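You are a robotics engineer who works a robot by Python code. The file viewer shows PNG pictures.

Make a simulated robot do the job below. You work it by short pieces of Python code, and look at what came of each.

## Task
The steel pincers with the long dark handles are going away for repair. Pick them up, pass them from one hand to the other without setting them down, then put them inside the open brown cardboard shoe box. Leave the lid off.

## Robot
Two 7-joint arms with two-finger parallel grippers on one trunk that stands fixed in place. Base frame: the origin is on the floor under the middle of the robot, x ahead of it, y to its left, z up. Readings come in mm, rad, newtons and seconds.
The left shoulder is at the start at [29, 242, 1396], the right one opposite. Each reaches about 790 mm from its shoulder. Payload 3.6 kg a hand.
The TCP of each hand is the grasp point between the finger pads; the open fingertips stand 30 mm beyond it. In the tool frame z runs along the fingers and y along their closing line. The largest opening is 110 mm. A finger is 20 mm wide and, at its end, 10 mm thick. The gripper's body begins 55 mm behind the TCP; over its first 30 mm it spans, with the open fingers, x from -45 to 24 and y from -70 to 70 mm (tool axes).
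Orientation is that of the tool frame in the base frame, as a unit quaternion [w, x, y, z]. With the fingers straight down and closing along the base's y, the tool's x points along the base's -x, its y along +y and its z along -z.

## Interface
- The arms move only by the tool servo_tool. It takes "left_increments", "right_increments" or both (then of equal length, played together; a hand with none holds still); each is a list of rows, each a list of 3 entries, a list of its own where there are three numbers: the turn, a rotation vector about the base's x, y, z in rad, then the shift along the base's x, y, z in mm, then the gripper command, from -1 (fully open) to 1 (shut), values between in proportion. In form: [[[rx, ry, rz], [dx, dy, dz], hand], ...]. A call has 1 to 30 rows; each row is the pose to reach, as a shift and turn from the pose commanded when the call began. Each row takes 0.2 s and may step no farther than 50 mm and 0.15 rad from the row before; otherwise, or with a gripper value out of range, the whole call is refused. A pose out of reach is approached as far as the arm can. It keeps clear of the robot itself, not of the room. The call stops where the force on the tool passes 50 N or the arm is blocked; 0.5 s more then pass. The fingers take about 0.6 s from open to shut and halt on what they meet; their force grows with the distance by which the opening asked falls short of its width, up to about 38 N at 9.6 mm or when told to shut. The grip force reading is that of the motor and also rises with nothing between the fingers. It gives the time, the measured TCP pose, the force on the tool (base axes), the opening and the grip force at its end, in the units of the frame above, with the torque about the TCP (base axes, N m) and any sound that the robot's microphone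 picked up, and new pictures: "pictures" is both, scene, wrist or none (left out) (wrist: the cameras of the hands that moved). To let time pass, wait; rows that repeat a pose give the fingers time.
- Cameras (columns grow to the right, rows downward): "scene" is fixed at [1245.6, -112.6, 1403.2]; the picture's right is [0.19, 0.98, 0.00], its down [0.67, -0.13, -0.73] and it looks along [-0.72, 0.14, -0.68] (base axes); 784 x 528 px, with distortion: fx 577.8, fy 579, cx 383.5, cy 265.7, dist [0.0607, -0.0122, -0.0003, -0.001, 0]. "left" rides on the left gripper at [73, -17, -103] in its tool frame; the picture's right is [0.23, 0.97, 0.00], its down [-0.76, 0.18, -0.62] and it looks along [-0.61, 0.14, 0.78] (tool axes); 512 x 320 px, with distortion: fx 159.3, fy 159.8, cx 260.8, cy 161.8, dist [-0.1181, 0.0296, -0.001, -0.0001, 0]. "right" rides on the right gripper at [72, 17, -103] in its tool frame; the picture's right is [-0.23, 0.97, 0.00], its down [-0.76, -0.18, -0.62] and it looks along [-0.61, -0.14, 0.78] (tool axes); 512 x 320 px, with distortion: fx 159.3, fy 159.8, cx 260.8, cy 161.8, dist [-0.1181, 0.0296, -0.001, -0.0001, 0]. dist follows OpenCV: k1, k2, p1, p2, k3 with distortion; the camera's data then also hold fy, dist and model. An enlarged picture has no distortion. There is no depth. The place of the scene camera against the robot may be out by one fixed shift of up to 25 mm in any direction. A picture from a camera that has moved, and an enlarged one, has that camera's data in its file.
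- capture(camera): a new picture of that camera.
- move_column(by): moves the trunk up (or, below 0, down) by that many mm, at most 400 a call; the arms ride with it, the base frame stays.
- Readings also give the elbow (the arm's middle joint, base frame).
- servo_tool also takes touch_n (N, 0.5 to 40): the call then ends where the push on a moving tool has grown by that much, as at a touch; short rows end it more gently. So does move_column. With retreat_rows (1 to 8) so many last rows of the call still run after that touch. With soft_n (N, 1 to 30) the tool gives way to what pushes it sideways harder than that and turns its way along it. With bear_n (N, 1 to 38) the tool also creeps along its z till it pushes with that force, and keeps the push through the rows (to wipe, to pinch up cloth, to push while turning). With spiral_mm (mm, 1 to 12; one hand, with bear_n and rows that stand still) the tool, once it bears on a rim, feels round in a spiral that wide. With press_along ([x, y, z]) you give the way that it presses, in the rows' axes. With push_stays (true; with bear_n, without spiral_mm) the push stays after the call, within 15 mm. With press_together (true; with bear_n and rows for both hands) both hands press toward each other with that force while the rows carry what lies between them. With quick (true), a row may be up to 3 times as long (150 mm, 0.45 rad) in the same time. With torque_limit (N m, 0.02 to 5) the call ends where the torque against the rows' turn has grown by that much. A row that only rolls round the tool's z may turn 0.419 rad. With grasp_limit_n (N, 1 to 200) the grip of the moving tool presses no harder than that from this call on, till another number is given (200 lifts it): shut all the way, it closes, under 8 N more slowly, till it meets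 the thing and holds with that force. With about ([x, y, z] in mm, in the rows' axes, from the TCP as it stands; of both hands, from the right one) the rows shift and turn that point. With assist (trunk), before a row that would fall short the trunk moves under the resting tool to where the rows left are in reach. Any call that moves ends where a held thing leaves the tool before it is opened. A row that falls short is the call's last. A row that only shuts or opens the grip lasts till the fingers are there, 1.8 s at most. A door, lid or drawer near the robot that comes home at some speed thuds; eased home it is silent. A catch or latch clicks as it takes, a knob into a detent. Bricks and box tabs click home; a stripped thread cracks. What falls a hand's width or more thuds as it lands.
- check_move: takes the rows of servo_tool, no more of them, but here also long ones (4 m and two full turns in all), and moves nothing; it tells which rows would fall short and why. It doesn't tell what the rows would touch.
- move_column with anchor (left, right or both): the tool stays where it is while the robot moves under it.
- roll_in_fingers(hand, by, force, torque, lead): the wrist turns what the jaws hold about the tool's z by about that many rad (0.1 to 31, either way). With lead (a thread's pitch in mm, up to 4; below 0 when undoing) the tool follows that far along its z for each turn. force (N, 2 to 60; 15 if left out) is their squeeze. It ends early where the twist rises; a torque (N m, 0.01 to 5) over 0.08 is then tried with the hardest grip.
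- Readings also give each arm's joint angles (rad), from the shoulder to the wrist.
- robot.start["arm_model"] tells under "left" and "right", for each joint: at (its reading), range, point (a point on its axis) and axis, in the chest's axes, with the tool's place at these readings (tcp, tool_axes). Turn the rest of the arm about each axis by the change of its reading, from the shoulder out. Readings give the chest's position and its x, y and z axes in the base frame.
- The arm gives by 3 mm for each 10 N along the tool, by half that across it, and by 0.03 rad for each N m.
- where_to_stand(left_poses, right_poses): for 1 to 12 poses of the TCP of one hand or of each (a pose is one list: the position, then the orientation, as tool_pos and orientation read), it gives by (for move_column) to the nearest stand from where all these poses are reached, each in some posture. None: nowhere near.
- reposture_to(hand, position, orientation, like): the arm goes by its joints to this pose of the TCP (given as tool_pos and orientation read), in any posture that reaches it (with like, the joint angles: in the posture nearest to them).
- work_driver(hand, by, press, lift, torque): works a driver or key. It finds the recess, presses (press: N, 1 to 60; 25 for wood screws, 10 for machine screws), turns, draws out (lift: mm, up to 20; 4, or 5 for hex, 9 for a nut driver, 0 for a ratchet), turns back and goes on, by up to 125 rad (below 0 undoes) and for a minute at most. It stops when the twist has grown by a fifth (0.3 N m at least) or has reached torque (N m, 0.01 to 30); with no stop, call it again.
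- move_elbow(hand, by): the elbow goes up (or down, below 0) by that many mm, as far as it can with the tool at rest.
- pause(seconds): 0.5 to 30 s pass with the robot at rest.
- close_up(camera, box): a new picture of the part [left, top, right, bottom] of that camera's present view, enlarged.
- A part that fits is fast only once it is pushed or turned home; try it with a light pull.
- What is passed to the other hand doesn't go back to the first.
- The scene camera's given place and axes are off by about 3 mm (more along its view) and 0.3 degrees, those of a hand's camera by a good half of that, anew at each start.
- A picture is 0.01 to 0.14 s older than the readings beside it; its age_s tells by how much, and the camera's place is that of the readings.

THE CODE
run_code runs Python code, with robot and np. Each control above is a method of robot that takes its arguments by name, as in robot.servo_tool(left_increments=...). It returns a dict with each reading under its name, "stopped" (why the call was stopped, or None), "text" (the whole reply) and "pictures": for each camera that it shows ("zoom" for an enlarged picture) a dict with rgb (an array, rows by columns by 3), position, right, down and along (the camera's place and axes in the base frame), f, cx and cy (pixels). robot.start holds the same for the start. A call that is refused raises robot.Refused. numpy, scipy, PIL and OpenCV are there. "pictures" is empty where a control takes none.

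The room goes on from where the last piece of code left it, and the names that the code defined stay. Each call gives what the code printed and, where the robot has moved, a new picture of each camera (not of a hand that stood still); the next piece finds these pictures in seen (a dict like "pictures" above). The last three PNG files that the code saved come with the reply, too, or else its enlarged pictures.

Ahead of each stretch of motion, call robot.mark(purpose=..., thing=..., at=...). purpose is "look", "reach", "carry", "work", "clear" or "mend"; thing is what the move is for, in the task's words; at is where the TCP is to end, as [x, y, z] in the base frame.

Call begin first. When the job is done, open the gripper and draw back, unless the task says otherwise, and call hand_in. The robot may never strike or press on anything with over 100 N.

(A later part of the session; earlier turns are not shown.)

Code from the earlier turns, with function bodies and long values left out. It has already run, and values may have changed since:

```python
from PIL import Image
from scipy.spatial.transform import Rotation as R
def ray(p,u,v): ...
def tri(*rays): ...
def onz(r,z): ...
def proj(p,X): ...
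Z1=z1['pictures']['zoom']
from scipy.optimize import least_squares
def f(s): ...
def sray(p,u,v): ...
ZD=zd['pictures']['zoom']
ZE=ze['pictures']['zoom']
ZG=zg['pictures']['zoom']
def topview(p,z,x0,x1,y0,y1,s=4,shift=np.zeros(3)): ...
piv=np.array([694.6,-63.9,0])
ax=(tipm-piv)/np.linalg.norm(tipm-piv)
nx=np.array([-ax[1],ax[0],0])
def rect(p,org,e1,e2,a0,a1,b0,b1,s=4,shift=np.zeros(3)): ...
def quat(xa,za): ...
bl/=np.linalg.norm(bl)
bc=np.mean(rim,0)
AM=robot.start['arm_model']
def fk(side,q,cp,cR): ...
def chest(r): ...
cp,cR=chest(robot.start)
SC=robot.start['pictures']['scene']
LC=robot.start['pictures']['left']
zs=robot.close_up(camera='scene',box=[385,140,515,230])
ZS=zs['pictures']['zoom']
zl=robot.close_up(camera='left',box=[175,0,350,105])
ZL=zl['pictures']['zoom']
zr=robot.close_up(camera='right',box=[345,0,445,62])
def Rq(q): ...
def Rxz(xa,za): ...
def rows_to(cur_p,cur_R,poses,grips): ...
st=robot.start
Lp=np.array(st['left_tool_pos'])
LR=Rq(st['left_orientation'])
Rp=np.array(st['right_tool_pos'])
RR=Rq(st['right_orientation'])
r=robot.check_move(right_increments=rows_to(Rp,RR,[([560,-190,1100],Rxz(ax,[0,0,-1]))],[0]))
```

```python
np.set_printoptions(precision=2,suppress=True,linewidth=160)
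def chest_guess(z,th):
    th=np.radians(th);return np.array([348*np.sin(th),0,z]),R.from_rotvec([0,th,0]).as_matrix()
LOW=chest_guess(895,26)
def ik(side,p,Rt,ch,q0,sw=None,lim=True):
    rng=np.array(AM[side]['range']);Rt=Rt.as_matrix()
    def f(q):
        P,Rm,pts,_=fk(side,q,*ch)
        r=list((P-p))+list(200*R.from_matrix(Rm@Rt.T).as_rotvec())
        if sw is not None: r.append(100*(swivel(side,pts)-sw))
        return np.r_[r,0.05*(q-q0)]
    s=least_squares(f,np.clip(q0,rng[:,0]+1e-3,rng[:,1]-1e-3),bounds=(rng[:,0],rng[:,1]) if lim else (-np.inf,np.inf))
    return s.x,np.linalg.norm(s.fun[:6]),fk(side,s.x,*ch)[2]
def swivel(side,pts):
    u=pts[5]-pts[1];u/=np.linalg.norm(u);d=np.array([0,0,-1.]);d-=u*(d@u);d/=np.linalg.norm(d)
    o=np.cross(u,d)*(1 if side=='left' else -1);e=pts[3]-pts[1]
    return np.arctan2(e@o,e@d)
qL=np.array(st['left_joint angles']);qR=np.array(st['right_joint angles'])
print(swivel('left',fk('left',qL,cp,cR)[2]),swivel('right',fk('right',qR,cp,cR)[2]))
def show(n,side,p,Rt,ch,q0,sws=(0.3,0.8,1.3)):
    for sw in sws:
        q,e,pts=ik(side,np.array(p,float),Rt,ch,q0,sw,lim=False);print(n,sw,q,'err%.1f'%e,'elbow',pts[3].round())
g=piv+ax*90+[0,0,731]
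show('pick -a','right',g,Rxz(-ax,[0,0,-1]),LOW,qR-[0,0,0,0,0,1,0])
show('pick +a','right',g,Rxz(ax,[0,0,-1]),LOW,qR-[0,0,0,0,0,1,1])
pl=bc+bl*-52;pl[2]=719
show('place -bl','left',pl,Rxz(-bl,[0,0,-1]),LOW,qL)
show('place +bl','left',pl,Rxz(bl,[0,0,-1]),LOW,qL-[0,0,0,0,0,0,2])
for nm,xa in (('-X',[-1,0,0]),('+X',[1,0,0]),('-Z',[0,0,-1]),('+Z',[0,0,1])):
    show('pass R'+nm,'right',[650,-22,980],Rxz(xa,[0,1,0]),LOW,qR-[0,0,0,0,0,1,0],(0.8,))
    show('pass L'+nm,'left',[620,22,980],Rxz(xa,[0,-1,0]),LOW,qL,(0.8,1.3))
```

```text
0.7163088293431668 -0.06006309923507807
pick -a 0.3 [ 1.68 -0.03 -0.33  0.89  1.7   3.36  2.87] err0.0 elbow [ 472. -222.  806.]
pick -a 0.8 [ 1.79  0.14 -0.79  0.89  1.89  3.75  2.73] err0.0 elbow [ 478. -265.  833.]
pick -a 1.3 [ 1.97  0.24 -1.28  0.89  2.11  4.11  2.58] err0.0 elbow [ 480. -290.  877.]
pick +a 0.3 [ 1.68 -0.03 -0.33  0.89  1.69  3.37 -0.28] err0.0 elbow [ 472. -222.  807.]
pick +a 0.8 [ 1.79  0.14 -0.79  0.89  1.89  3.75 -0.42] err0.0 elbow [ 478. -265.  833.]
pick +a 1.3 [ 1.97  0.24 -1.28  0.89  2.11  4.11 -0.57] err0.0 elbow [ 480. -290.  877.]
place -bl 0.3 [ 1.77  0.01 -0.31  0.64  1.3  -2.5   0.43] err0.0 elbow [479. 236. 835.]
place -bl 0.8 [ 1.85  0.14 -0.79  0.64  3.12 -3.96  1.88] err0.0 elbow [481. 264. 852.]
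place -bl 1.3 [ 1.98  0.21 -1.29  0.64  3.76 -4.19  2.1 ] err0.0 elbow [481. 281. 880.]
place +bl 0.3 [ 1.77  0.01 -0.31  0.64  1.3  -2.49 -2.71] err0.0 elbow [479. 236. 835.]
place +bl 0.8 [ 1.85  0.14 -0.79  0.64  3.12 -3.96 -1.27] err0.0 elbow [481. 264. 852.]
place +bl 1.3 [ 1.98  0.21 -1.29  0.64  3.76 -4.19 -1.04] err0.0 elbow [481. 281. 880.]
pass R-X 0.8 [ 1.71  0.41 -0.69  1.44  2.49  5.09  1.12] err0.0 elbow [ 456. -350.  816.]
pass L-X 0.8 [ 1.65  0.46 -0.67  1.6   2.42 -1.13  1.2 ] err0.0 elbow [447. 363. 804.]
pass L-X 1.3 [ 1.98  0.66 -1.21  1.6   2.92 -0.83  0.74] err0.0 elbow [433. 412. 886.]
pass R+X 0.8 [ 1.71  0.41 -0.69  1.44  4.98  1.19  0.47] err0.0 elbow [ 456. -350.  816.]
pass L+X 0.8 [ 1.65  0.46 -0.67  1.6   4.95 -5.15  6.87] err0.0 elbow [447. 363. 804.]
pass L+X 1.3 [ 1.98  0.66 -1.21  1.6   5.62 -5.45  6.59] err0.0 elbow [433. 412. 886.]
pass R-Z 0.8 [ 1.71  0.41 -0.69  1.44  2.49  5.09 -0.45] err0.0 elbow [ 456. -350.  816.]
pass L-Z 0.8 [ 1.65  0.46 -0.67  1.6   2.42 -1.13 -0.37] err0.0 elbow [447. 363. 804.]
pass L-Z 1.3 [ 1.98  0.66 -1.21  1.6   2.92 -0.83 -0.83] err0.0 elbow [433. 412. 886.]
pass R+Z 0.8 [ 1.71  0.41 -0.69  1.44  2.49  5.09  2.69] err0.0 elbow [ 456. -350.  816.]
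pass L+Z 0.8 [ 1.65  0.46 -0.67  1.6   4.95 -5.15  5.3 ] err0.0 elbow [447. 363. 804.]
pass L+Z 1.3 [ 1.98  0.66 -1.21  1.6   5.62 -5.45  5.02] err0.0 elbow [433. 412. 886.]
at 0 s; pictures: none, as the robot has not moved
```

```python
wrap=lambda q:(q+np.pi)%(2*np.pi)-np.pi
def sols(side,p,Rt,ch,sw):
    out={}
    rs=np.random.RandomState(0)
    for k in range(14):
        q0=np.r_[1.6,0.3,-sw,1.2,rs.uniform(-3,3,3)]
        q,e,pts=ik(side,np.array(p,float),Rt,ch,q0,sw,lim=False);q=wrap(q)
        if e<1 and q[3]>0 and abs(q[1])<1.6: out[np.sign(q[5])]=(q,pts)
        if len(out)==2:break
    return out
def show(n,side,p,Rt,ch,sws=(0.5,0.9,1.3,1.7),br=None):
    br=br or (1 if side=='right' else -1)
    for sw in sws:
        o=sols(side,p,Rt,ch,sw)
        print(n,sw,(o[br][0],o[br][1][3].round()) if br in o else None)
show('pick -a','right',g,Rxz(-ax,[0,0,-1]),LOW)
show('place -bl','left',pl,Rxz(-bl,[0,0,-1]),LOW)
show('pass R-X','right',[650,-22,980],Rxz([-1,0,0],[0,1,0]),LOW)
show('pass L-X','left',[620,22,980],Rxz([-1,0,0],[0,-1,0]),LOW)
```

```text
pick -a 0.5 (array([ 1.71,  0.04, -0.51,  0.89,  2.5 ,  2.76, -2.74]), array([ 475., -240.,  814.]))
pick -a 0.9 (array([ 1.82,  0.17, -0.89,  0.89, -3.12,  2.46, -2.35]), array([ 479., -271.,  841.]))
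pick -a 1.3 (array([ 1.97,  0.24, -1.28,  0.89, -2.55,  2.17, -2.08]), array([ 480., -290.,  877.]))
pick -a 1.7 (array([ 2.14,  0.26, -1.69,  0.89, -2.04,  1.91, -1.93]), array([ 478., -293.,  918.]))
place -bl 0.5 (array([ 1.79,  0.06, -0.5 ,  0.64,  1.47, -2.44,  0.45]), array([480., 248., 840.]))
place -bl 0.9 (array([ 1.87,  0.16, -0.89,  0.64,  1.77, -2.28,  0.44]), array([481., 268., 857.]))
place -bl 1.3 (array([ 1.98,  0.21, -1.29,  0.64,  2.04, -2.09,  0.38]), array([481., 280., 881.]))
place -bl 1.7 (array([ 2.1 ,  0.22, -1.7 ,  0.64,  2.32, -1.9 ,  0.29]), array([480., 282., 907.]))
pass R-X 0.5 (array([ 1.6 ,  0.25, -0.43,  1.44, -1.65,  1.42, -2.65]), array([ 459., -308.,  785.]))
pass R-X 0.9 (array([ 1.75,  0.46, -0.79,  1.44, -1.18,  1.12, -2.7 ]), array([ 454., -362.,  829.]))
pass R-X 1.3 (array([ 2.  ,  0.6 , -1.23,  1.44, -0.65,  0.93, -2.93]), array([ 444., -394.,  890.]))
pass R-X 1.7 (array([ 2.31,  0.62, -1.72,  1.44, -0.06,  0.89,  2.98]), array([ 431., -400.,  958.]))
pass L-X 0.5 (array([ 1.54,  0.28, -0.41,  1.6 ,  2.26, -1.38,  1.39]), array([451., 317., 770.]))
pass L-X 0.9 (array([ 1.71,  0.51, -0.76,  1.6 ,  2.5 , -1.06,  1.13]), array([445., 376., 818.]))
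pass L-X 1.3 (array([ 1.98,  0.66, -1.21,  1.6 ,  2.92, -0.83,  0.74]), array([433., 412., 886.]))
pass L-X 1.7 (array([ 2.33,  0.69, -1.72,  1.6 , -2.75, -0.79,  0.27]), array([418., 419., 961.]))
at 0 s; pictures: none, as the robot has not moved
```

```python
HI=(cp,cR)
def rot(v): return R.from_rotvec(v)
R_pick=Rxz(-ax,[0,0,-1])
R0=Rxz([-1,0,0],[0,0,-1])
R_app=rot([0,-np.radians(12),0])*rot([0,0,-np.radians(40)])*R0
print(R_app.as_matrix())
P_app=np.array([615,-190,1105.])
show('app hi','right',P_app,R_app,HI,br=-1)
show('app low','right',P_app-[0,0,300],R_app,LOW,br=-1)
show('pre','right',g+[0,0,60],R_pick,LOW,br=-1)
show('pick','right',g,R_pick,LOW,br=-1)
show('pass R','right',[690,-22,990],Rxz([-1,0,0],[0,1,0]),LOW,br=-1)
R_Lpass=Rxz([-1,0,0],[0,-1,0])
show('pass L','left',[626,22,990],R_Lpass,LOW)
show('wait L hi','left',[525,115,1110],R_Lpass,HI)
show('wait L low','left',[525,115,1110],R_Lpass,LOW)
print(robot.check_move(left_increments=rows_to(Lp,LR,[([525,115,1110],R_Lpass)],[0]))['text'])
```

```text
[[-0.75  0.63  0.21]
 [ 0.64  0.77  0.  ]
 [-0.16  0.13 -0.98]]
app hi 0.5 (array([ 1.01,  0.14, -0.51,  0.96,  1.09, -1.99,  1.67]), array([ 301., -270., 1244.]))
app hi 0.9 (array([ 1.12,  0.27, -0.89,  0.96,  1.37, -1.83,  1.75]), array([ 310., -303., 1272.]))
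app hi 1.3 (array([ 1.29,  0.35, -1.3 ,  0.96,  1.61, -1.62,  1.77]), array([ 319., -322., 1311.]))
app hi 1.7 (array([ 1.48,  0.36, -1.73,  0.96,  1.86, -1.39,  1.73]), array([ 328., -325., 1355.]))
app low 0.5 None
app low 0.9 None
app low 1.3 (array([ 1.98,  0.68, -1.18,  1.79,  2.28, -2.32,  2.6 ]), array([ 430., -417.,  887.]))
app low 1.7 (array([ 2.37,  0.72, -1.7 ,  1.79,  2.24, -1.83,  2.33]), array([ 409., -426.,  970.]))
pre 0.5 None
pre 0.9 (array([ 1.94,  0.14, -0.88,  0.82,  2.1 , -2.63,  2.82]), array([ 483., -263.,  879.]))
pre 1.3 (array([ 2.08,  0.21, -1.27,  0.82,  2.24, -2.32,  2.64]), array([ 480., -280.,  911.]))
pre 1.7 (array([ 2.23,  0.23, -1.67,  0.82,  2.45, -2.05,  2.48]), array([ 474., -284.,  948.]))
pick 0.5 (array([ 1.71,  0.04, -0.51,  0.89,  1.77, -2.76,  2.81]), array([ 475., -240.,  814.]))
pick 0.9 (array([ 1.82,  0.17, -0.89,  0.89,  1.93, -2.46,  2.7 ]), array([ 479., -271.,  841.]))
pick 1.3 (array([ 1.97,  0.24, -1.28,  0.89,  2.11, -2.17,  2.58]), array([ 480., -290.,  877.]))
pick 1.7 (array([ 2.14,  0.26, -1.69,  0.89,  2.33, -1.91,  2.44]), array([ 478., -293.,  918.]))
pass R 0.5 (array([ 1.72,  0.21, -0.45,  1.18,  2.38, -1.48,  1.19]), array([ 472., -293.,  818.]))
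pass R 0.9 (array([ 1.85,  0.38, -0.83,  1.18,  2.68, -1.24,  0.97]), array([ 467., -337.,  854.]))
pass R 1.3 (array([ 2.05,  0.49, -1.25,  1.18,  3.08, -1.09,  0.69]), array([ 459., -363.,  904.]))
pass R 1.7 (array([ 2.29,  0.5 , -1.71,  1.18, -2.71, -1.06,  0.39]), array([ 448., -367.,  959.]))
pass L 0.5 (array([ 1.58,  0.27, -0.41,  1.56,  2.27, -1.39,  1.39]), array([455., 314., 779.]))
pass L 0.9 (array([ 1.74,  0.5 , -0.77,  1.56,  2.52, -1.08,  1.13]), array([449., 372., 827.]))
pass L 1.3 (array([ 2.01,  0.65, -1.21,  1.56,  2.94, -0.86,  0.76]), array([436., 407., 892.]))
pass L 1.7 (array([ 2.35,  0.67, -1.72,  1.56, -2.75, -0.81,  0.3 ]), array([420., 414., 966.]))
wait L hi 0.5 (array([ 0.72,  0.26, -0.37,  0.79,  2.59, -1.82,  0.42]), array([ 244.,  312., 1179.]))
wait L hi 0.9 (array([ 0.8 ,  0.38, -0.77,  0.79,  2.89, -1.64,  0.25]), array([ 252.,  340., 1199.]))
wait L hi 1.3 (array([ 0.94,  0.47, -1.2 ,  0.79, -3.04, -1.54,  0.07]), array([ 265.,  358., 1226.]))
wait L hi 1.7 (array([ 1.1 ,  0.49, -1.65,  0.79, -2.63, -1.51, -0.11]), array([ 282.,  363., 1256.]))
wait L low 0.5 (array([ 1.78,  0.54, -0.3 ,  1.78,  2.48, -1.43,  1.76]), array([441., 394., 848.]))
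wait L low 0.9 (array([ 1.96,  0.8 , -0.68,  1.78,  2.72, -1.12,  1.43]), array([401., 453., 894.]))
wait L low 1.3 (array([ 2.35,  0.97, -1.26,  1.78, -3.14, -0.94,  1.01]), array([355., 484., 959.]))
wait L low 1.7 (array([ 2.88,  0.96, -1.96,  1.78, -2.58, -0.95,  0.57]), array([ 310.,  482., 1031.]))
every row is in reach
at 0 s; pictures: scene
```

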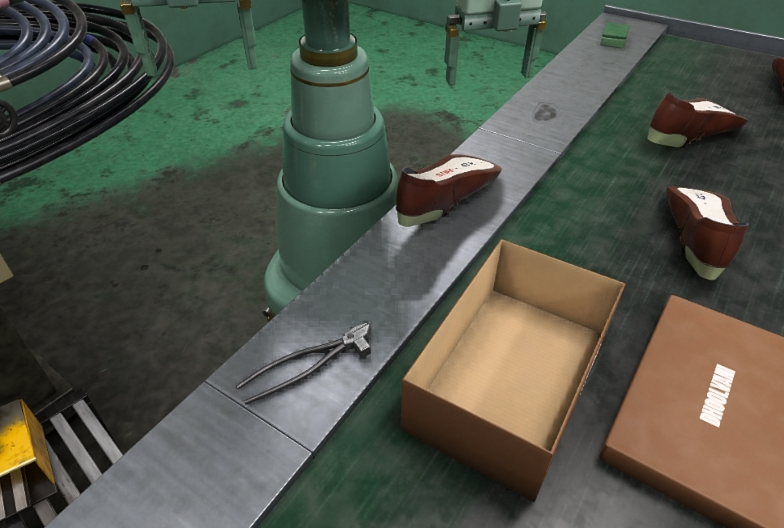

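```python
def Q(Rr):
    q=Rr.as_quat();return [float(q[3]),*map(float,q[:3])]
def rep(r):
    print('stopped:',r.get('stopped'))
    print(r['text'])
R_app=rot([0,-np.radians(24),0])*rot([0,0,-np.radians(45)])*R0
P_app=np.array([668,-185,1130.])
show('app low','right',P_app-[0,0,300],R_app,LOW,br=-1)
like=sols('right',P_app,R_app,HI,0.9)[-1][0];print(like)
robot.mark(purpose='reach',thing='steel pincers',at=list(map(float,P_app)))
try:
    r=robot.reposture_to(hand='right',position=list(map(float,P_app)),orientation=Q(R_app),like=list(map(float,like)));rep(r)
except robot.Refused as e: print('refused',e)
```

```text
app low 0.5 None
app low 0.9 (array([ 1.74,  0.47, -0.76,  1.7 ,  2.08, -2.67,  2.74]), array([ 451., -366.,  826.]))
app low 1.3 (array([ 2.02,  0.64, -1.19,  1.7 ,  1.99, -2.14,  2.5 ]), array([ 437., -406.,  896.]))
app low 1.7 (array([ 2.38,  0.68, -1.69,  1.7 ,  2.02, -1.71,  2.34]), array([ 416., -414.,  975.]))
[ 1.19  0.22 -0.9   0.83  1.17 -1.55  1.69]
stopped: None
time_s: 5.3
left_tool_pos: [453.8, 199.9, 1019.4]
left_orientation: [-0.001, 0.0, 1.0, -0.001]
left_force: [-0.6, 0.0, -0.5]
left_wrist_torque: [0.0, 0.0, 0.0]
left_width: 110.0
left_finger_force: 0.0
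left_joint angles: [0.613, 0.412, -0.658, 1.571, 1.494, -2.276, 1.442]
left_elbow: [207.6, 350.6, 1163.8]
right_tool_pos: [668.6, -185.3, 1129.4]
right_orientation: [0.193, 0.372, 0.904, 0.08]
right_force: [0.6, 0.1, -0.8]
right_wrist_torque: [0.03, 0.0, 0.02]
right_width: 110.1
right_finger_force: 0.1
right_joint angles: [1.18, 0.222, -0.89, 0.848, 1.159, -1.557, 1.695]
right_elbow: [318.4, -287.4, 1284.8]
trunk travel left (down, up): [-509.0, 254.0]
chest position: [8.8, 0.3, 1395.2]
chest axes: [[0.9997, 0.0, -0.0254], [0.0, 1.0, 0.0], [0.0254, 0.0, 0.9997]]
at 5 s; pictures: scene, right
```

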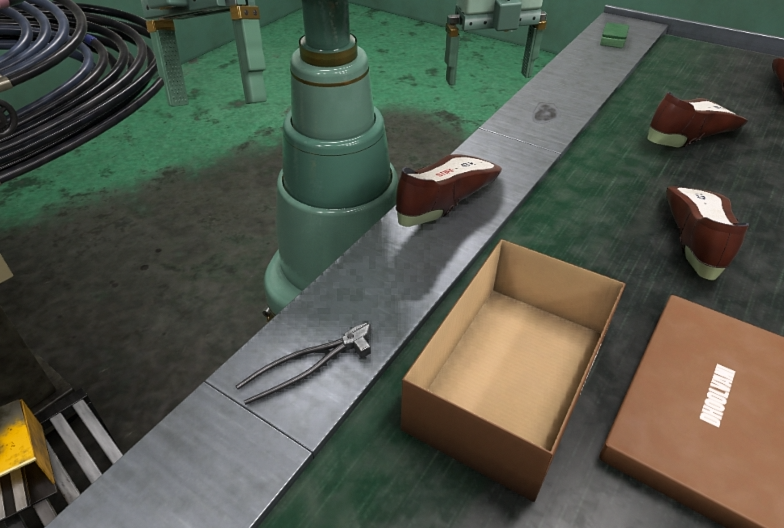

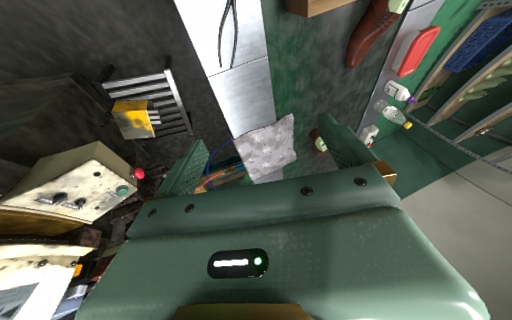

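```python
from scipy.spatial.transform import Slerp, RotationSpline
from scipy.interpolate import PchipInterpolator, CubicSpline
G=lambda w: float(np.clip(1-2*w/110,-1,1))
def pose(r,s): return np.array(r[s+'_tool_pos'],float),Rq(r[s+'_orientation'])
def curve(wps):
    # wps: list of (p,R,g); returns f(u) and weighted length
    P=np.array([w[0] for w in wps],float);Rs=R.concatenate([w[1] for w in wps]);Gs=np.array([w[2] for w in wps],float)
    d=[max(np.linalg.norm(P[i+1]-P[i])/40,(Rs[i+1]*Rs[i].inv()).magnitude()/0.12,1e-3) for i in range(len(P)-1)]
    u=np.r_[0,np.cumsum(d)];L=u[-1];u/=L
    fp=PchipInterpolator(u,P);fg=PchipInterpolator(u,Gs)
    fr=PchipInterpolator(u,(Rs*Rs[0].inv()).as_rotvec())
    return (lambda t:(fp(t),fr(t),float(np.clip(fg(t),-1,1)))),L,P[0]
def ease(t,a=0.25):
    v=1/(1-a)
    return v*t*t/(2*a) if t<a else (1-v*(1-t)**2/(2*a) if t>1-a else v*(t-a/2))
def mkrows(wps,n=None):
    f,L,p0=curve(wps)
    auto=n is None
    if auto:n=max(2,int(np.ceil(L*1.3)))
    while True:
        rows=[]
        for i in range(1,n+1):
            p,rv,g_=f(min(1,ease(i/n)));rows.append([list(map(float,rv)),list(map(float,p-p0)),g_])
        pr=[[0,0,0],[0,0,0]];ok=True
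        for w in rows:
            if np.linalg.norm(np.subtract(w[1],pr[1]))>48 or (rot(w[0])*rot(pr[0]).inv()).magnitude()>0.143 or np.linalg.norm(np.subtract(w[0],pr[0]))>0.148: ok=False
            pr=w
        if ok: return rows
        if not auto: raise ValueError('too few rows')
        n+=1
def brief(r):
    print('stopped:',r.get('stopped'),'t',r['time_s'])
    for s in ('left','right'):
        print(s,r[s+'_tool_pos'],r[s+'_orientation'],'F',r[s+'_force'],'T',r[s+'_wrist_torque'],'w',r[s+'_width'],r[s+'_finger_force'])
        print('   q',r[s+'_joint angles'],'elbow',r[s+'_elbow'],'swivel %.2f'%swivel(s,fk(s,r[s+'_joint angles'],*chest(r))[2]))
    print(r['chest position'],r['chest axes'][2],r['trunk travel left (down, up)'])
    known=('left_','right_','time_s','chest','trunk travel')
    for l in r['text'].split('\n'):
        if not l.startswith(known): print('>>',l)
R_Lw=rot([-np.radians(62),0,0])*R0;P_Lw=np.array([535,125,1040.])
print(R_Lw.as_matrix()[:,2])
show('wait hi','left',P_Lw,R_Lw,HI,(0.5,0.9));show('wait low','left',P_Lw,R_Lw,LOW,(0.1,0.5,0.9,1.3))
p,Rr=pose(r,'left')
rows=mkrows([(p,Rr,-1),(P_Lw,R_Lw,G(64))]);print(len(rows))
c=robot.check_move(left_increments=rows);print(c['text'])
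if 'every row' in c['text']:
    robot.mark(purpose='reach',thing='steel pincers (left hand readies for the pass)',at=list(map(float,P_Lw)))
    r=robot.servo_tool(left_increments=rows);brief(r)
    if r['stopped'] is None:
        robot.mark(purpose='reach',thing='steel pincers',at=[668,-185,830])
        r=robot.move_column(by=-300,anchor='left');brief(r)
```

```text
[ 0.   -0.88 -0.47]
wait hi 0.5 (array([ 0.75,  0.25, -0.39,  0.81,  2.06, -1.72,  0.48]), array([ 251.,  308., 1186.]))
wait hi 0.9 (array([ 0.84,  0.37, -0.79,  0.81,  2.35, -1.51,  0.37]), array([ 259.,  337., 1206.]))
wait low 0.1 (array([ 1.8 ,  0.21, -0.04,  1.7 ,  2.82, -2.65,  2.55]), array([474., 305., 846.]))
wait low 0.5 (array([ 1.85,  0.49, -0.34,  1.7 ,  2.66, -2.09,  2.08]), array([450., 380., 867.]))
wait low 0.9 (array([ 2.03,  0.74, -0.72,  1.7 ,  2.72, -1.71,  1.74]), array([413., 438., 910.]))
wait low 1.3 (array([ 2.38,  0.9 , -1.26,  1.7 ,  2.92, -1.42,  1.4 ]), array([368., 469., 971.]))
12
every row is in reach
stopped: None t 8.1
left [534.3, 125.5, 1040.2] [0.001, 0.001, 0.858, -0.514] F [0.4, -0.1, -0.1] T [-0.05, 0.01, -0.05] w 64.6 0.0
   q [0.721, 0.18, -0.201, 0.829, 1.925, -1.834, 0.525] elbow [248.4, 289.2, 1175.0] swivel 0.30
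right [668.6, -185.1, 1129.4] [0.194, 0.372, 0.904, 0.081] F [-0.6, 0.4, 0.1] T [-0.01, 0.02, 0.03] w 110.1 0.0
   q [1.18, 0.22, -0.89, 0.848, 1.159, -1.557, 1.695] elbow [318.4, -287.4, 1284.8] swivel 0.89
[8.8, 0.3, 1395.2] [0.0253, 0.0, 0.9997] [-509.0, 254.0]
>> left joints allow a turn about the tool's z of: [3.491, -2.618]
stopped: None t 13.3
left [534.5, 126.3, 1040.7] [0.001, 0.001, 0.857, -0.516] F [-0.3, -0.2, 0.5] T [-0.02, -0.01, 0.04] w 64.6 0.1
   q [1.119, 0.487, -0.307, 1.737, 2.37, -1.967, 1.573] elbow [340.1, 380.4, 934.0] swivel 0.55
right [667.8, -183.8, 830.0] [0.192, 0.374, 0.904, 0.08] F [-0.1, 0.3, 0.0] T [-0.02, -0.03, 0.0] w 110.1 0.1
   q [1.004, 0.127, -0.353, 1.407, 0.939, -2.082, 1.817] elbow [340.6, -274.1, 885.7] swivel 0.34
[87.1, 1.1, 1096.4] [0.2404, 0.0, 0.9707] [-209.0, 554.0]
at 13 s; pictures: scene, right, left
```

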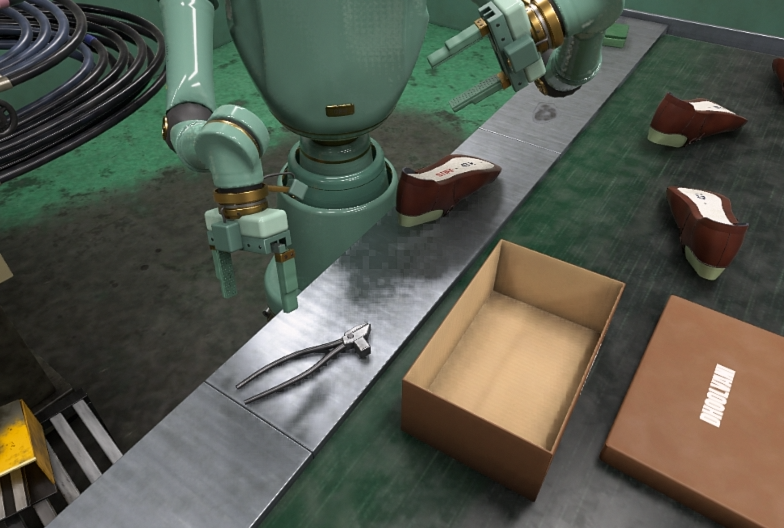

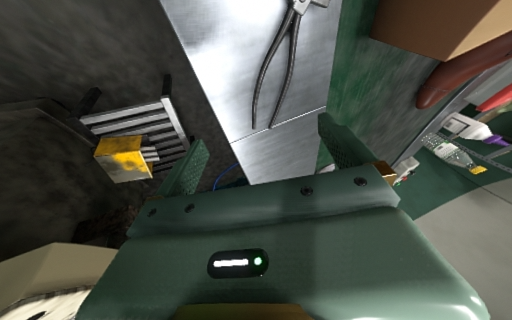

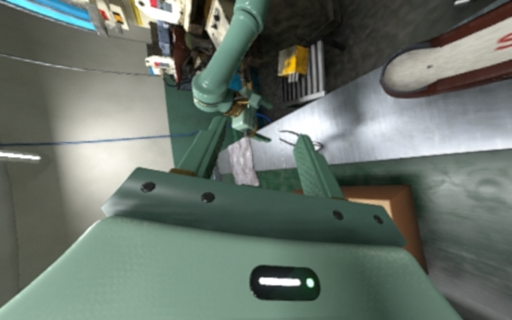

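```python
robot.mark(purpose='reach',thing='steel pincers',at=[668,-184,830])
r=robot.move_column(by=-205,anchor='both');brief(r)
zh=robot.close_up(camera='right',box=[200,0,400,140]);ZH=zh['pictures']['zoom']
print({k:v for k,v in ZH.items() if k!='rgb'})
Image.fromarray(rect(ZH,piv+[0,0,705.5],ax,nx,-55,195,-45,50)).save('ax2.png')
Image.fromarray(ZH['rgb']).save('zh.png')
```

```text
stopped: None t 16.7
left [534.0, 126.3, 1040.7] [0.001, 0.0, 0.857, -0.516] F [0.4, -0.3, 0.7] T [0.03, 0.02, 0.0] w 64.6 0.0
   q [1.527, 0.571, -0.346, 1.84, 2.539, -1.948, 1.859] elbow [409.0, 403.1, 888.6] swivel 0.60
right [667.8, -183.7, 830.2] [0.192, 0.374, 0.904, 0.081] F [1.2, 0.6, -0.3] T [0.01, 0.0, 0.0] w 110.1 0.1
   q [1.206, -0.297, 0.105, 1.705, 0.941, -2.862, 1.927] elbow [392.8, -152.5, 794.3] swivel -0.28
[136.9, 0.6, 985.6] [0.3806, 0.0, 0.9247] [-98.0, 665.0]
>> right hand out of reach, approached as far as the arm can: row 1
{'position': array([ 591., -122.,  909.]), 'right': array([0.78, 0.53, 0.35]), 'down': array([ 0.12, -0.67,  0.74]), 'along': array([ 0.62, -0.53, -0.58]), 'f': 319.4, 'cx': 166.7, 'cy': 363.8, 'age_s': 0.121}
at 17 s; pictures: scene, ax2.png, zh.png
```

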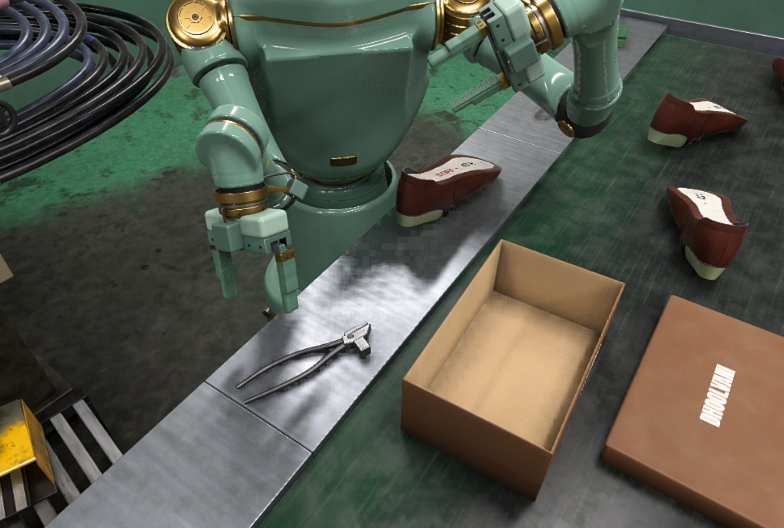

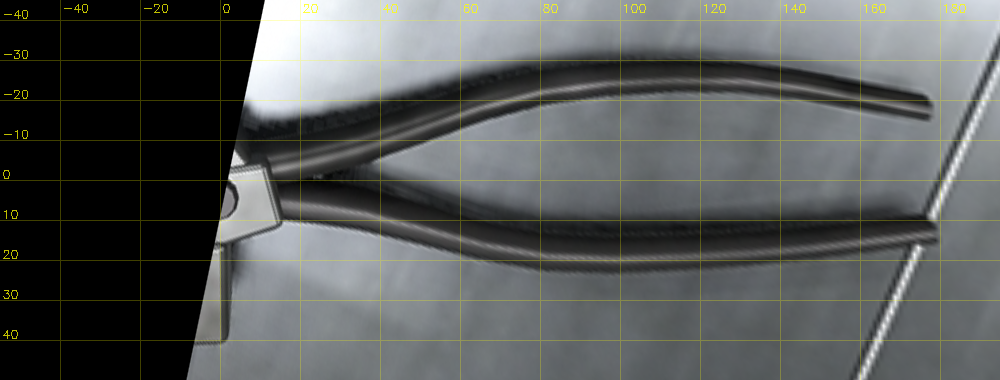

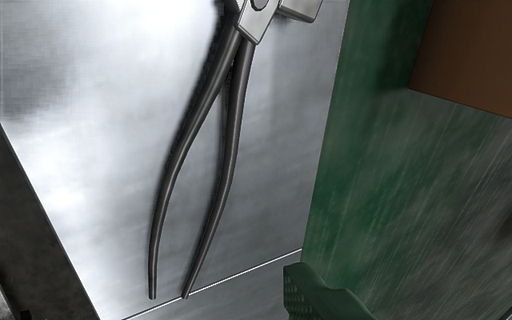

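```python
MID=chest(r)
g=piv+ax*92+nx*(-2.5)+[0,0,731]
print(g)
show('pre','right',g+[0,0,80],R_pick,MID,br=-1)
show('pick','right',g,R_pick,MID,br=-1)
R_Rpass=Rxz([-1,0,0],[0,1,0])
show('pass R','right',[660,-22,980],R_Rpass,MID,br=-1,sws=(0.1,0.5,0.9,1.3))
show('pass L','left',[596,22,980],R_Lpass,MID,sws=(0.1,0.5,0.9,1.3))
show('now R','right',*pose(r,'right'),MID,br=-1,sws=(-0.28,0,0.3,0.6,0.9,1.3))
# strip height from the seam, seen by scene and near right camera
print(tri(sray(ZG,622,447),ray(ZH,302,250)))
print('tipA',tri(sray(Z1,97,393),ray(ZH,152,297)),'tipB',tri(sray(Z1,129,454),ray(ZH,186,297)))
```

```text
[ 726.02 -150.4   731.  ]
pre 0.5 (array([ 1.68,  0.02, -0.52,  0.76,  1.57, -2.56,  2.58]), array([ 462., -233.,  916.]))
pre 0.9 (array([ 1.77,  0.13, -0.9 ,  0.76,  1.82, -2.35,  2.55]), array([ 465., -259.,  938.]))
pre 1.3 (array([ 1.9 ,  0.19, -1.29,  0.76,  2.06, -2.12,  2.46]), array([ 466., -274.,  968.]))
pre 1.7 (array([ 2.04,  0.21, -1.69,  0.76,  2.31, -1.89,  2.35]), array([ 465., -276., 1001.]))
pick 0.5 (array([ 1.56,  0.02, -0.54,  0.73,  1.33, -2.27,  2.36]), array([ 452., -233.,  879.]))
pick 0.9 (array([ 1.65,  0.12, -0.92,  0.73,  1.63, -2.12,  2.38]), array([ 458., -256.,  899.]))
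pick 1.3 (array([ 1.77,  0.18, -1.31,  0.73,  1.9 , -1.92,  2.34]), array([ 463., -270.,  927.]))
pick 1.7 (array([ 1.91,  0.19, -1.72,  0.73,  2.18, -1.72,  2.26]), array([ 466., -272.,  959.]))
pass R 0.1 (array([ 1.33,  0.01, -0.11,  1.34,  2.15, -1.76,  1.25]), array([ 423., -242.,  816.]))
pass R 0.5 (array([ 1.39,  0.24, -0.44,  1.34,  2.34, -1.43,  1.06]), array([ 427., -304.,  836.]))
pass R 0.9 (array([ 1.54,  0.44, -0.82,  1.34,  2.62, -1.16,  0.82]), array([ 429., -354.,  878.]))
pass R 1.3 (array([ 1.77,  0.56, -1.25,  1.34,  3.04, -0.98,  0.5 ]), array([ 431., -383.,  935.]))
pass L 0.1 (array([ 1.16,  0.02, -0.12,  1.69,  2.12, -1.75,  1.43]), array([394., 246., 776.]))
pass L 0.5 (array([ 1.24,  0.3 , -0.41,  1.69,  2.23, -1.35,  1.23]), array([399., 324., 800.]))
pass L 0.9 (array([ 1.41,  0.54, -0.76,  1.69,  2.46, -1.01,  0.96]), array([403., 386., 852.]))
pass L 1.3 (array([ 1.71,  0.7 , -1.21,  1.69,  2.89, -0.77,  0.55]), array([405., 423., 925.]))
now R -0.28 (array([ 1.21, -0.3 ,  0.11,  1.7 ,  0.93, -2.85,  1.91]), array([ 393., -153.,  795.]))
now R 0 None
now R 0.3 (array([ 1.25,  0.12, -0.3 ,  1.7 ,  1.64, -2.95,  2.52]), array([ 408., -269.,  796.]))
now R 0.6 (array([ 1.33,  0.32, -0.52,  1.7 ,  1.64, -2.62,  2.46]), array([ 414., -325.,  822.]))
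now R 0.9 (array([ 1.48,  0.49, -0.79,  1.7 ,  1.67, -2.32,  2.43]), array([ 417., -369.,  864.]))
now R 1.3 (array([ 1.77,  0.64, -1.22,  1.7 ,  1.72, -1.93,  2.38]), array([ 418., -407.,  937.]))
(array([ 862.95, -140.45,  699.33]), [np.float64(1.9136307332622104), np.float64(1.9136307332622808)])
tipA (array([ 744.6 , -234.65,  702.03]), [np.float64(1.103843327429473), np.float64(1.103843327429575)]) tipB (array([ 774.14, -223.36,  704.6 ]), [np.float64(0.7735437433001896), np.float64(0.7735437433002682)])
at 17 s; pictures: none, as the robot has not moved
```

```python
p,Rr=pose(r,'right')
pre=g+[0,0,45]
seq=[(pre,R_pick),(g,R_pick),(g+[-10,0,70],R_pick),([660,-22,1000],R_Rpass)]
print(robot.check_move(right_increments=rows_to(p,Rr,seq,[0]*4))['text'])
rows=mkrows([(p,Rr,-1),(pre,R_pick,G(80))]);print(len(rows))
print(robot.check_move(right_increments=rows)['text'])
show('pre','right',pre,R_pick,MID,br=-1,sws=(-0.6,-0.3,0,0.3,0.6))
```

```text
right hand would fall short: row 4 (row 4: joint 2, 6 at its end (1 is at the shoulder); short by 188.0 mm and 1.466 rad; another posture of the arm reaches the last pose; with assist the robot looks for a place from which the rows are in reach)
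7
every row is in reach
pre -0.6 (array([ 1.62, -0.35,  0.51,  0.77,  0.27, -2.39,  2.03]), array([ 444., -147.,  902.]))
pre -0.3 (array([ 1.58, -0.25,  0.22,  0.77,  0.66, -2.5 ,  2.21]), array([ 447., -169.,  891.]))
pre 0 (array([ 1.57, -0.15, -0.06,  0.77,  1.02, -2.54,  2.37]), array([ 451., -194.,  887.]))
pre 0.3 (array([ 1.59, -0.04, -0.34,  0.77,  1.31, -2.5 ,  2.46]), array([ 455., -219.,  891.]))
pre 0.6 (array([ 1.64,  0.05, -0.62,  0.77,  1.54, -2.39,  2.49]), array([ 459., -241.,  902.]))
at 17 s; pictures: scene
```

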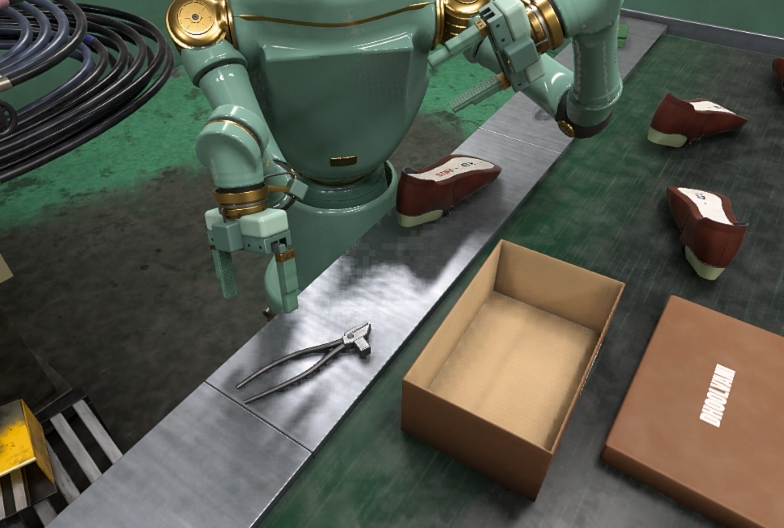

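```python
pre=g+[0,0,58]
like=sols('right',pre,R_pick,MID,1.1)[-1][0];print(like)
q0=np.array(r['right_joint angles']);lo=1e9
for t in np.linspace(0,1,9):
    P,Rm,pts,_=fk('right',q0+(like-q0)*t,*MID)
    tips=[P+Rm@np.array([sx*10,sy*65,30]) for sx in(-1,1) for sy in(-1,1)]
    lo=min(lo,min(t_[2] for t_ in tips));print(P.round(),min(t_[2] for t_ in tips).round())
if lo>745:
    robot.mark(purpose='reach',thing='steel pincers',at=list(map(float,g)))
    r=robot.reposture_to(hand='right',position=list(map(float,pre)),orientation=Q(R_pick),like=list(map(float,like)));brief(r)
    zi=robot.close_up(camera='right',box=[140,20,380,180]);ZI=zi['pictures']['zoom']
    Image.fromarray(rect(ZI,piv+[0,0,705.5],ax,nx,-55,195,-45,50)).save('ax3.png')
    Image.fromarray(ZI['rgb']).save('zi.png')
```

```text
[ 1.8   0.17 -1.1   0.77  1.9  -2.18  2.47]
[ 667. -184.  831.] 782.0
[ 688. -137.  850.] 800.0
[698. -98. 856.] 806.0
[702. -71. 851.] 803.0
[704. -60. 838.] 793.0
[707. -63. 822.] 780.0
[711. -81. 806.] 769.0
[ 717. -111.  794.] 761.0
[ 726. -150.  789.] 759.0
stopped: None t 19.6
left [534.4, 125.4, 1038.4] [0.0, 0.0, 0.857, -0.516] F [0.0, -0.4, -0.7] T [-0.03, -0.03, 0.01] w 64.6 0.1
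   q [1.532, 0.571, -0.347, 1.84, 2.541, -1.948, 1.861] elbow [413.5, 402.3, 888.6] swivel 0.60
right [727.0, -150.0, 789.9] [0.0, 0.563, 0.826, -0.001] F [-0.3, -0.1, 0.3] T [-0.05, 0.01, -0.04] w 110.1 0.1
   q [1.794, 0.175, -1.084, 0.782, 1.899, -2.197, 2.498] elbow [466.1, -268.6, 936.1] swivel 1.09
[139.1, -0.7, 985.0] [0.3828, 0.0001, 0.9238] [-98.0, 665.0]
at 20 s; pictures: scene, right, ax3.png, zi.png
```

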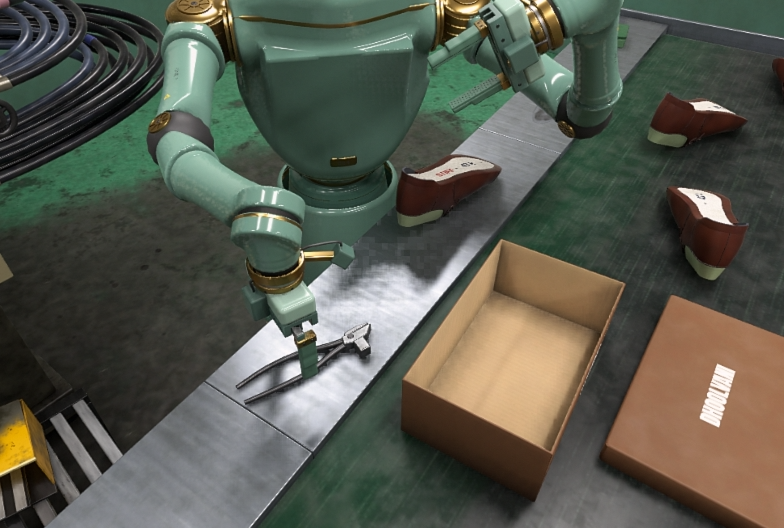

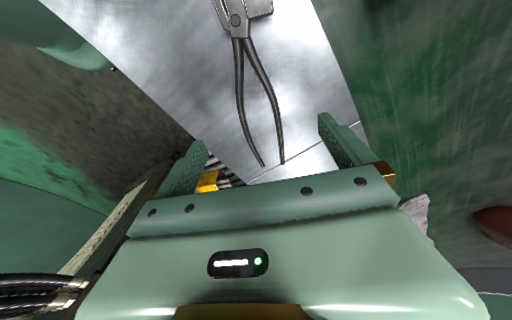

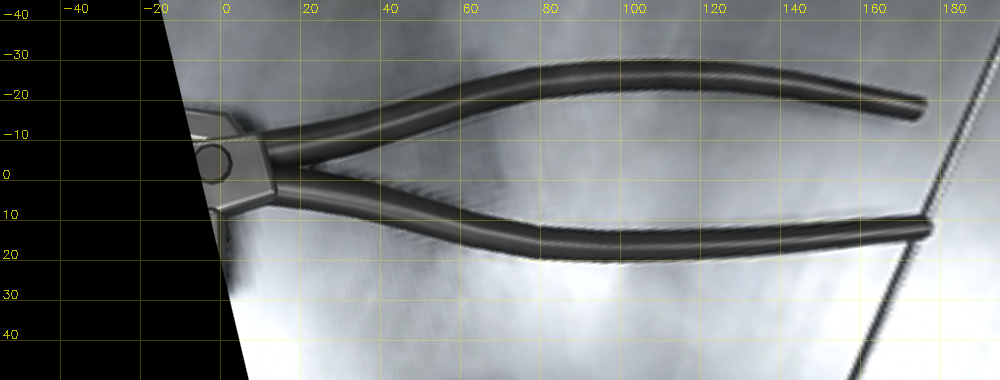

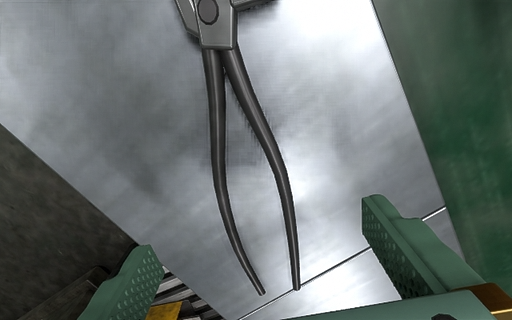

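```python
print('tipA',tri(ray(ZI,262,293),ray(ZH,152,297)),tri(ray(ZI,262,293),sray(Z1,97,393)))
print('tipB',tri(ray(ZI,297,288),ray(ZH,186,297)),tri(ray(ZI,297,288),sray(Z1,129,454)))
print('pivot',tri(ray(ZI,207,10),sray(ZD,314,250),ray(ZE,363,123)))
p,Rr=pose(r,'right')
for t in [(10,55,30),(-10,55,30),(10,-55,30),(-10,-55,30),(0,0,26)]:
    print(t,proj(ZI,p+Rr.apply(t)))
g=piv+ax*91+nx*(-4.3)+[0,0,730.5]
seq=[(g,R_pick),(g+[-5,0,50],R_pick),([680,-60,980],R_Rpass)]
print(robot.check_move(right_increments=rows_to(p,Rr,seq,[0]*3))['text'])
```

```text
tipA (array([ 742.36, -233.97,  704.53]), [np.float64(0.4931723456676307), np.float64(0.4931723456675953)]) (array([ 743.23, -234.76,  701.08]), [np.float64(1.3254335497087908), np.float64(1.3254335497088348)])
tipB (array([ 769.82, -221.36,  708.66]), [np.float64(0.7954577276027343), np.float64(0.7954577276027658)]) (array([ 771.73, -224.02,  702.21]), [np.float64(1.2864596026530217), np.float64(1.2864596026529336)])
pivot (array([693.25, -64.11, 716.65]), [np.float64(1.9097987859980443), np.float64(1.2896020553750143), np.float64(1.2357204914587183)])
(10, 55, 30) [367.04 195.63]
(-10, 55, 30) [366.92 232.56]
(10, -55, 30) [152.87 242.31]
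(-10, -55, 30) [168.7 272.2]
(0, 0, 26) [258.61 241.35]
every row is in reach
at 20 s; pictures: scene
```

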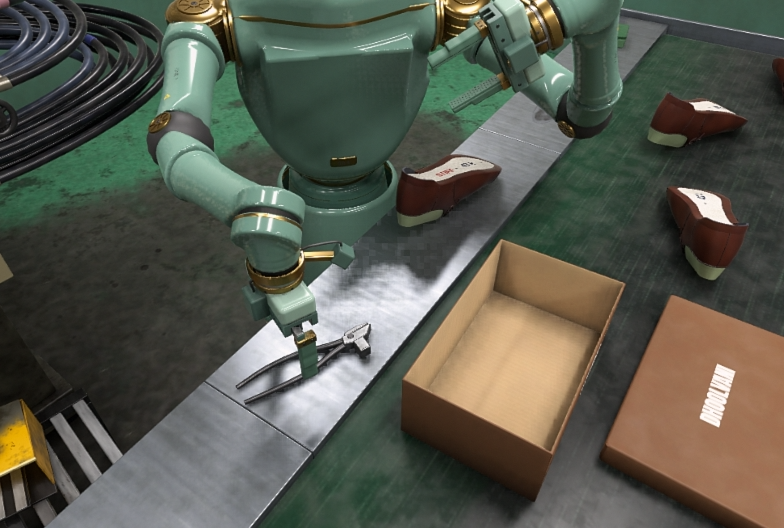

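```python
g=piv+ax*91+nx*(-2.2)+[0,0,730.0]
robot.mark(purpose='reach',thing='steel pincers',at=list(map(float,g)))
p,Rr=pose(r,'right')
rows=mkrows([(p,Rr,-1),(g+[0,0,9],R_pick,G(72))],n=4)
r=robot.servo_tool(right_increments=rows);brief(r)
p,Rr=pose(r,'right')
if r['stopped'] is None:
    rows=rows_to(p,Rr,[(g+[0,0,dz],R_pick) for dz in (5,2,0)],[G(72)]*3)
    r=robot.servo_tool(right_increments=rows,touch_n=4);brief(r)
zj=robot.close_up(camera='scene',box=[250,330,380,420])
zk=robot.close_up(camera='right',box=[160,60,360,200])
```

```text
stopped: None t 20.8
left [534.4, 125.4, 1038.5] [0.0, 0.0, 0.857, -0.516] F [-0.2, 0.2, 0.3] T [-0.02, -0.02, 0.02] w 64.6 0.0
   q [1.532, 0.571, -0.347, 1.84, 2.539, -1.948, 1.861] elbow [413.5, 402.3, 888.6] swivel 0.60
right [725.2, -148.9, 739.8] [-0.002, 0.564, 0.826, -0.002] F [0.6, -0.4, 0.0] T [-0.02, 0.0, -0.02] w 71.9 0.2
   q [1.712, 0.169, -1.093, 0.771, 1.792, -2.079, 2.419] elbow [464.6, -269.2, 911.6] swivel 1.08
[139.1, -0.7, 985.1] [0.3828, 0.0001, 0.9238] [-98.0, 665.0]
>> right joints allow a turn about the tool's z of: [0.524, -5.411]
stopped: stopped in row 3 (right hand): the force on the tool changed by as much as was asked; the commanded pose now lies on the row's line, as far along as the tool got t 22.2
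left [534.2, 125.3, 1038.5] [0.0, 0.0, 0.857, -0.516] F [-0.6, -0.3, -0.6] T [0.03, -0.04, 0.0] w 64.6 0.1
   q [1.532, 0.571, -0.347, 1.84, 2.539, -1.948, 1.861] elbow [410.4, 403.7, 888.1] swivel 0.60
right [725.2, -151.3, 729.4] [-0.001, 0.56, 0.828, 0.002] F [-0.9, -0.8, 3.3] T [-0.07, 0.1, -0.01] w 72.2 0.7
   q [1.696, 0.173, -1.091, 0.77, 1.765, -2.044, 2.382] elbow [461.5, -269.0, 909.0] swivel 1.08
[138.8, -0.7, 985.1] [0.3825, 0.0, 0.9239] [-97.0, 666.0]
>> right joints allow a turn about the tool's z of: [0.524, -5.411]
>> stopped in row 3 (right hand): the force on the tool changed by as much as was asked; the commanded pose now lies on the row's line, as far along as the tool got
at 22 s; pictures: scene, right, 129_zoom.png, 130_zoom.png
```

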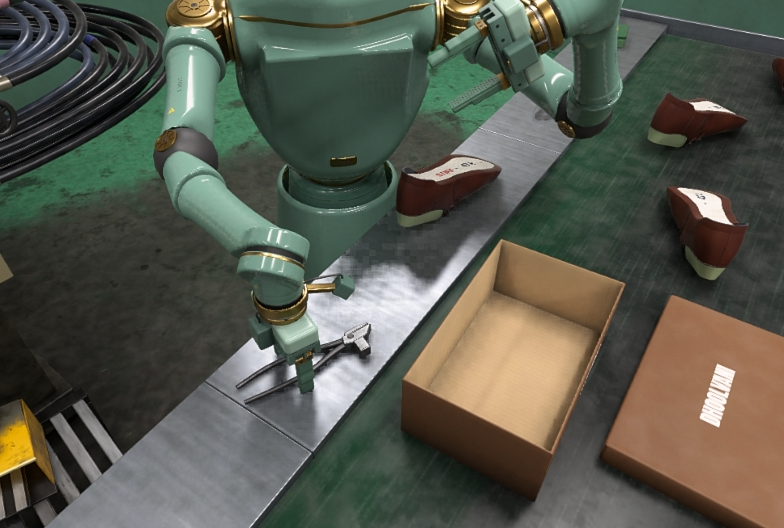

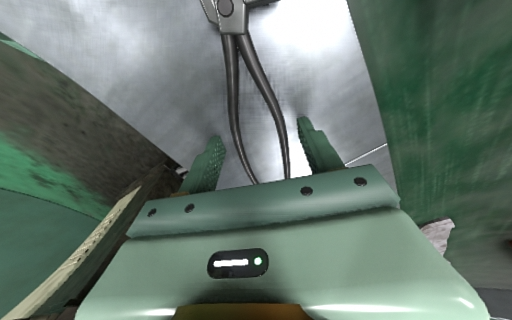

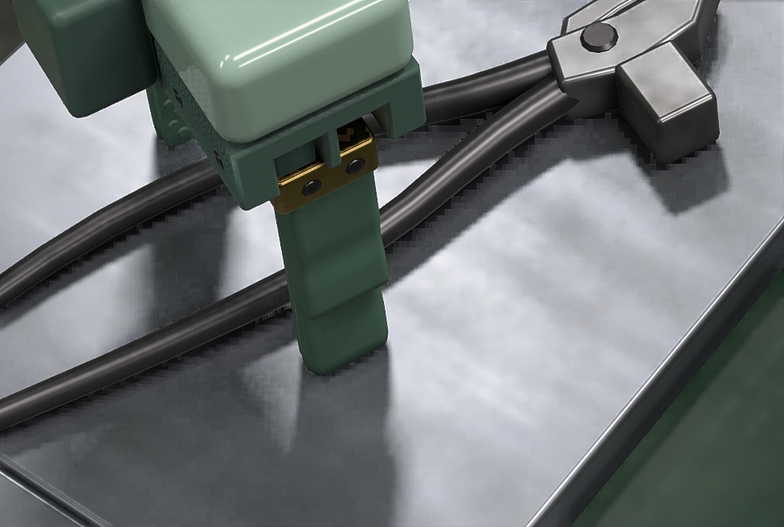

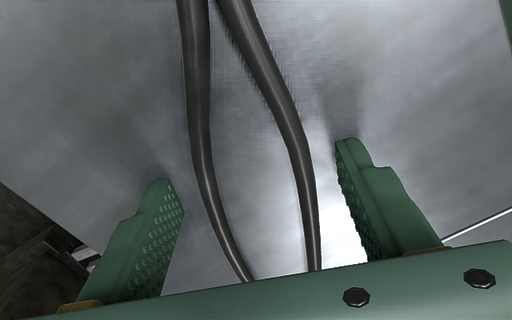

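```python
robot.mark(purpose='reach',thing='steel pincers',at=[725,-151,730.5])
r=robot.servo_tool(right_increments=[[[0,0,0],[0,0,1.7],G(58)],[[0,0,0],[0,0,1.7],G(46)],[[0,0,0],[0,0,1.7],1.0]]);brief(r)
zk=robot.close_up(camera='right',box=[160,0,384,170])
```

```text
stopped: None t 23.4
left [534.4, 125.5, 1038.4] [0.001, 0.0, 0.857, -0.516] F [0.8, -0.2, 0.8] T [-0.01, -0.02, 0.01] w 64.6 0.0
   q [1.532, 0.571, -0.347, 1.84, 2.541, -1.948, 1.861] elbow [413.2, 401.6, 889.8] swivel 0.60
right [724.8, -150.3, 731.0] [0.001, 0.561, 0.828, 0.003] F [0.3, 0.4, -0.4] T [0.03, 0.0, -0.04] w 47.7 37.7
   q [1.696, 0.175, -1.091, 0.778, 1.768, -2.047, 2.395] elbow [461.5, -269.0, 909.0] swivel 1.08
[139.1, -0.7, 985.0] [0.3829, 0.0001, 0.9238] [-97.0, 666.0]
>> right joints allow a turn about the tool's z of: [0.524, -5.411]
at 23 s; pictures: scene, right, 133_zoom.png
```

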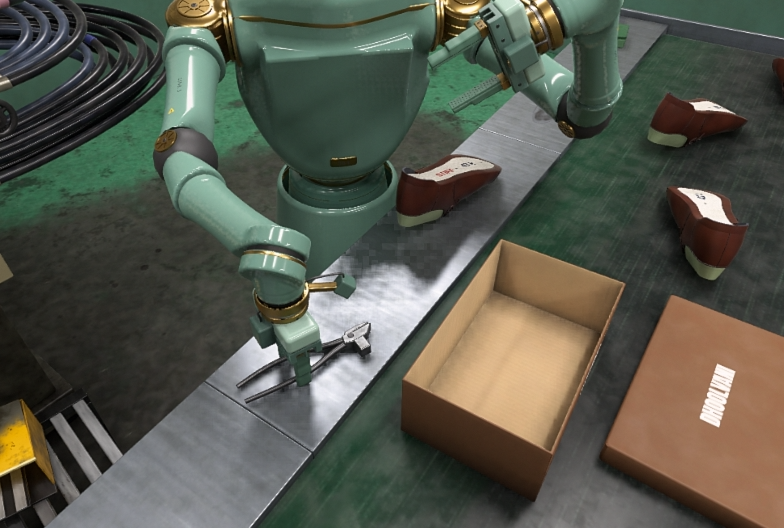

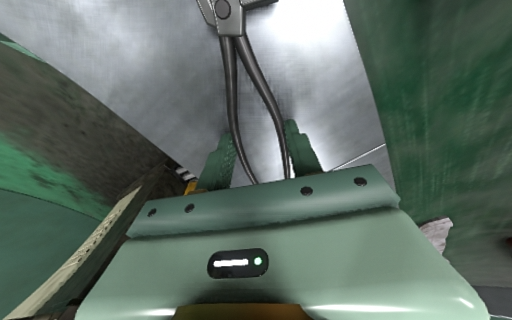

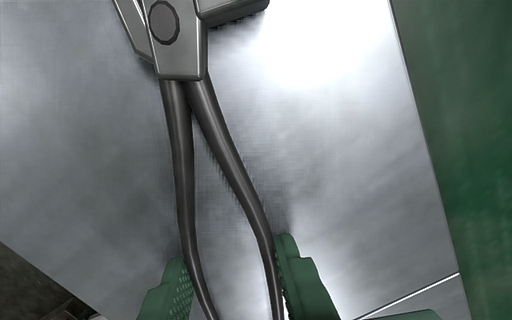

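```python
ZK0=zk['pictures']['zoom']
p,Rr=pose(r,'right')
robot.mark(purpose='carry',thing='steel pincers',at=list(map(float,p+[-4,3,45])))
rows=[[[0,0,0],[0,0,5],1],[[0,0,0],[-1,1,18],1],[[0,0,0],[-3,2,35],1],[[0,0,0],[-4,3,45],1]]
r=robot.servo_tool(right_increments=rows);brief(r)
zk=robot.close_up(camera='right',box=[160,0,384,170])
zj=robot.close_up(camera='scene',box=[215,280,385,400])
```

```text
stopped: None t 24.8
left [534.8, 125.3, 1038.1] [0.0, 0.0, 0.857, -0.516] F [0.4, -0.4, 0.0] T [-0.01, 0.01, -0.01] w 64.6 0.1
   q [1.532, 0.571, -0.347, 1.84, 2.541, -1.946, 1.861] elbow [413.2, 401.6, 889.8] swivel 0.60
right [722.0, -148.1, 777.8] [0.004, 0.561, 0.828, 0.002] F [-0.6, 0.2, -3.0] T [-0.19, -0.05, -0.01] w 47.7 36.0
   q [1.759, 0.195, -1.084, 0.852, 1.878, -2.183, 2.519] elbow [462.7, -274.7, 927.6] swivel 1.08
[139.5, -0.8, 985.0] [0.3832, 0.0, 0.9236] [-97.0, 666.0]
>> right joints allow a turn about the tool's z of: [0.524, -5.585]
at 25 s; pictures: scene, right, 136_zoom.png, 137_zoom.png
```

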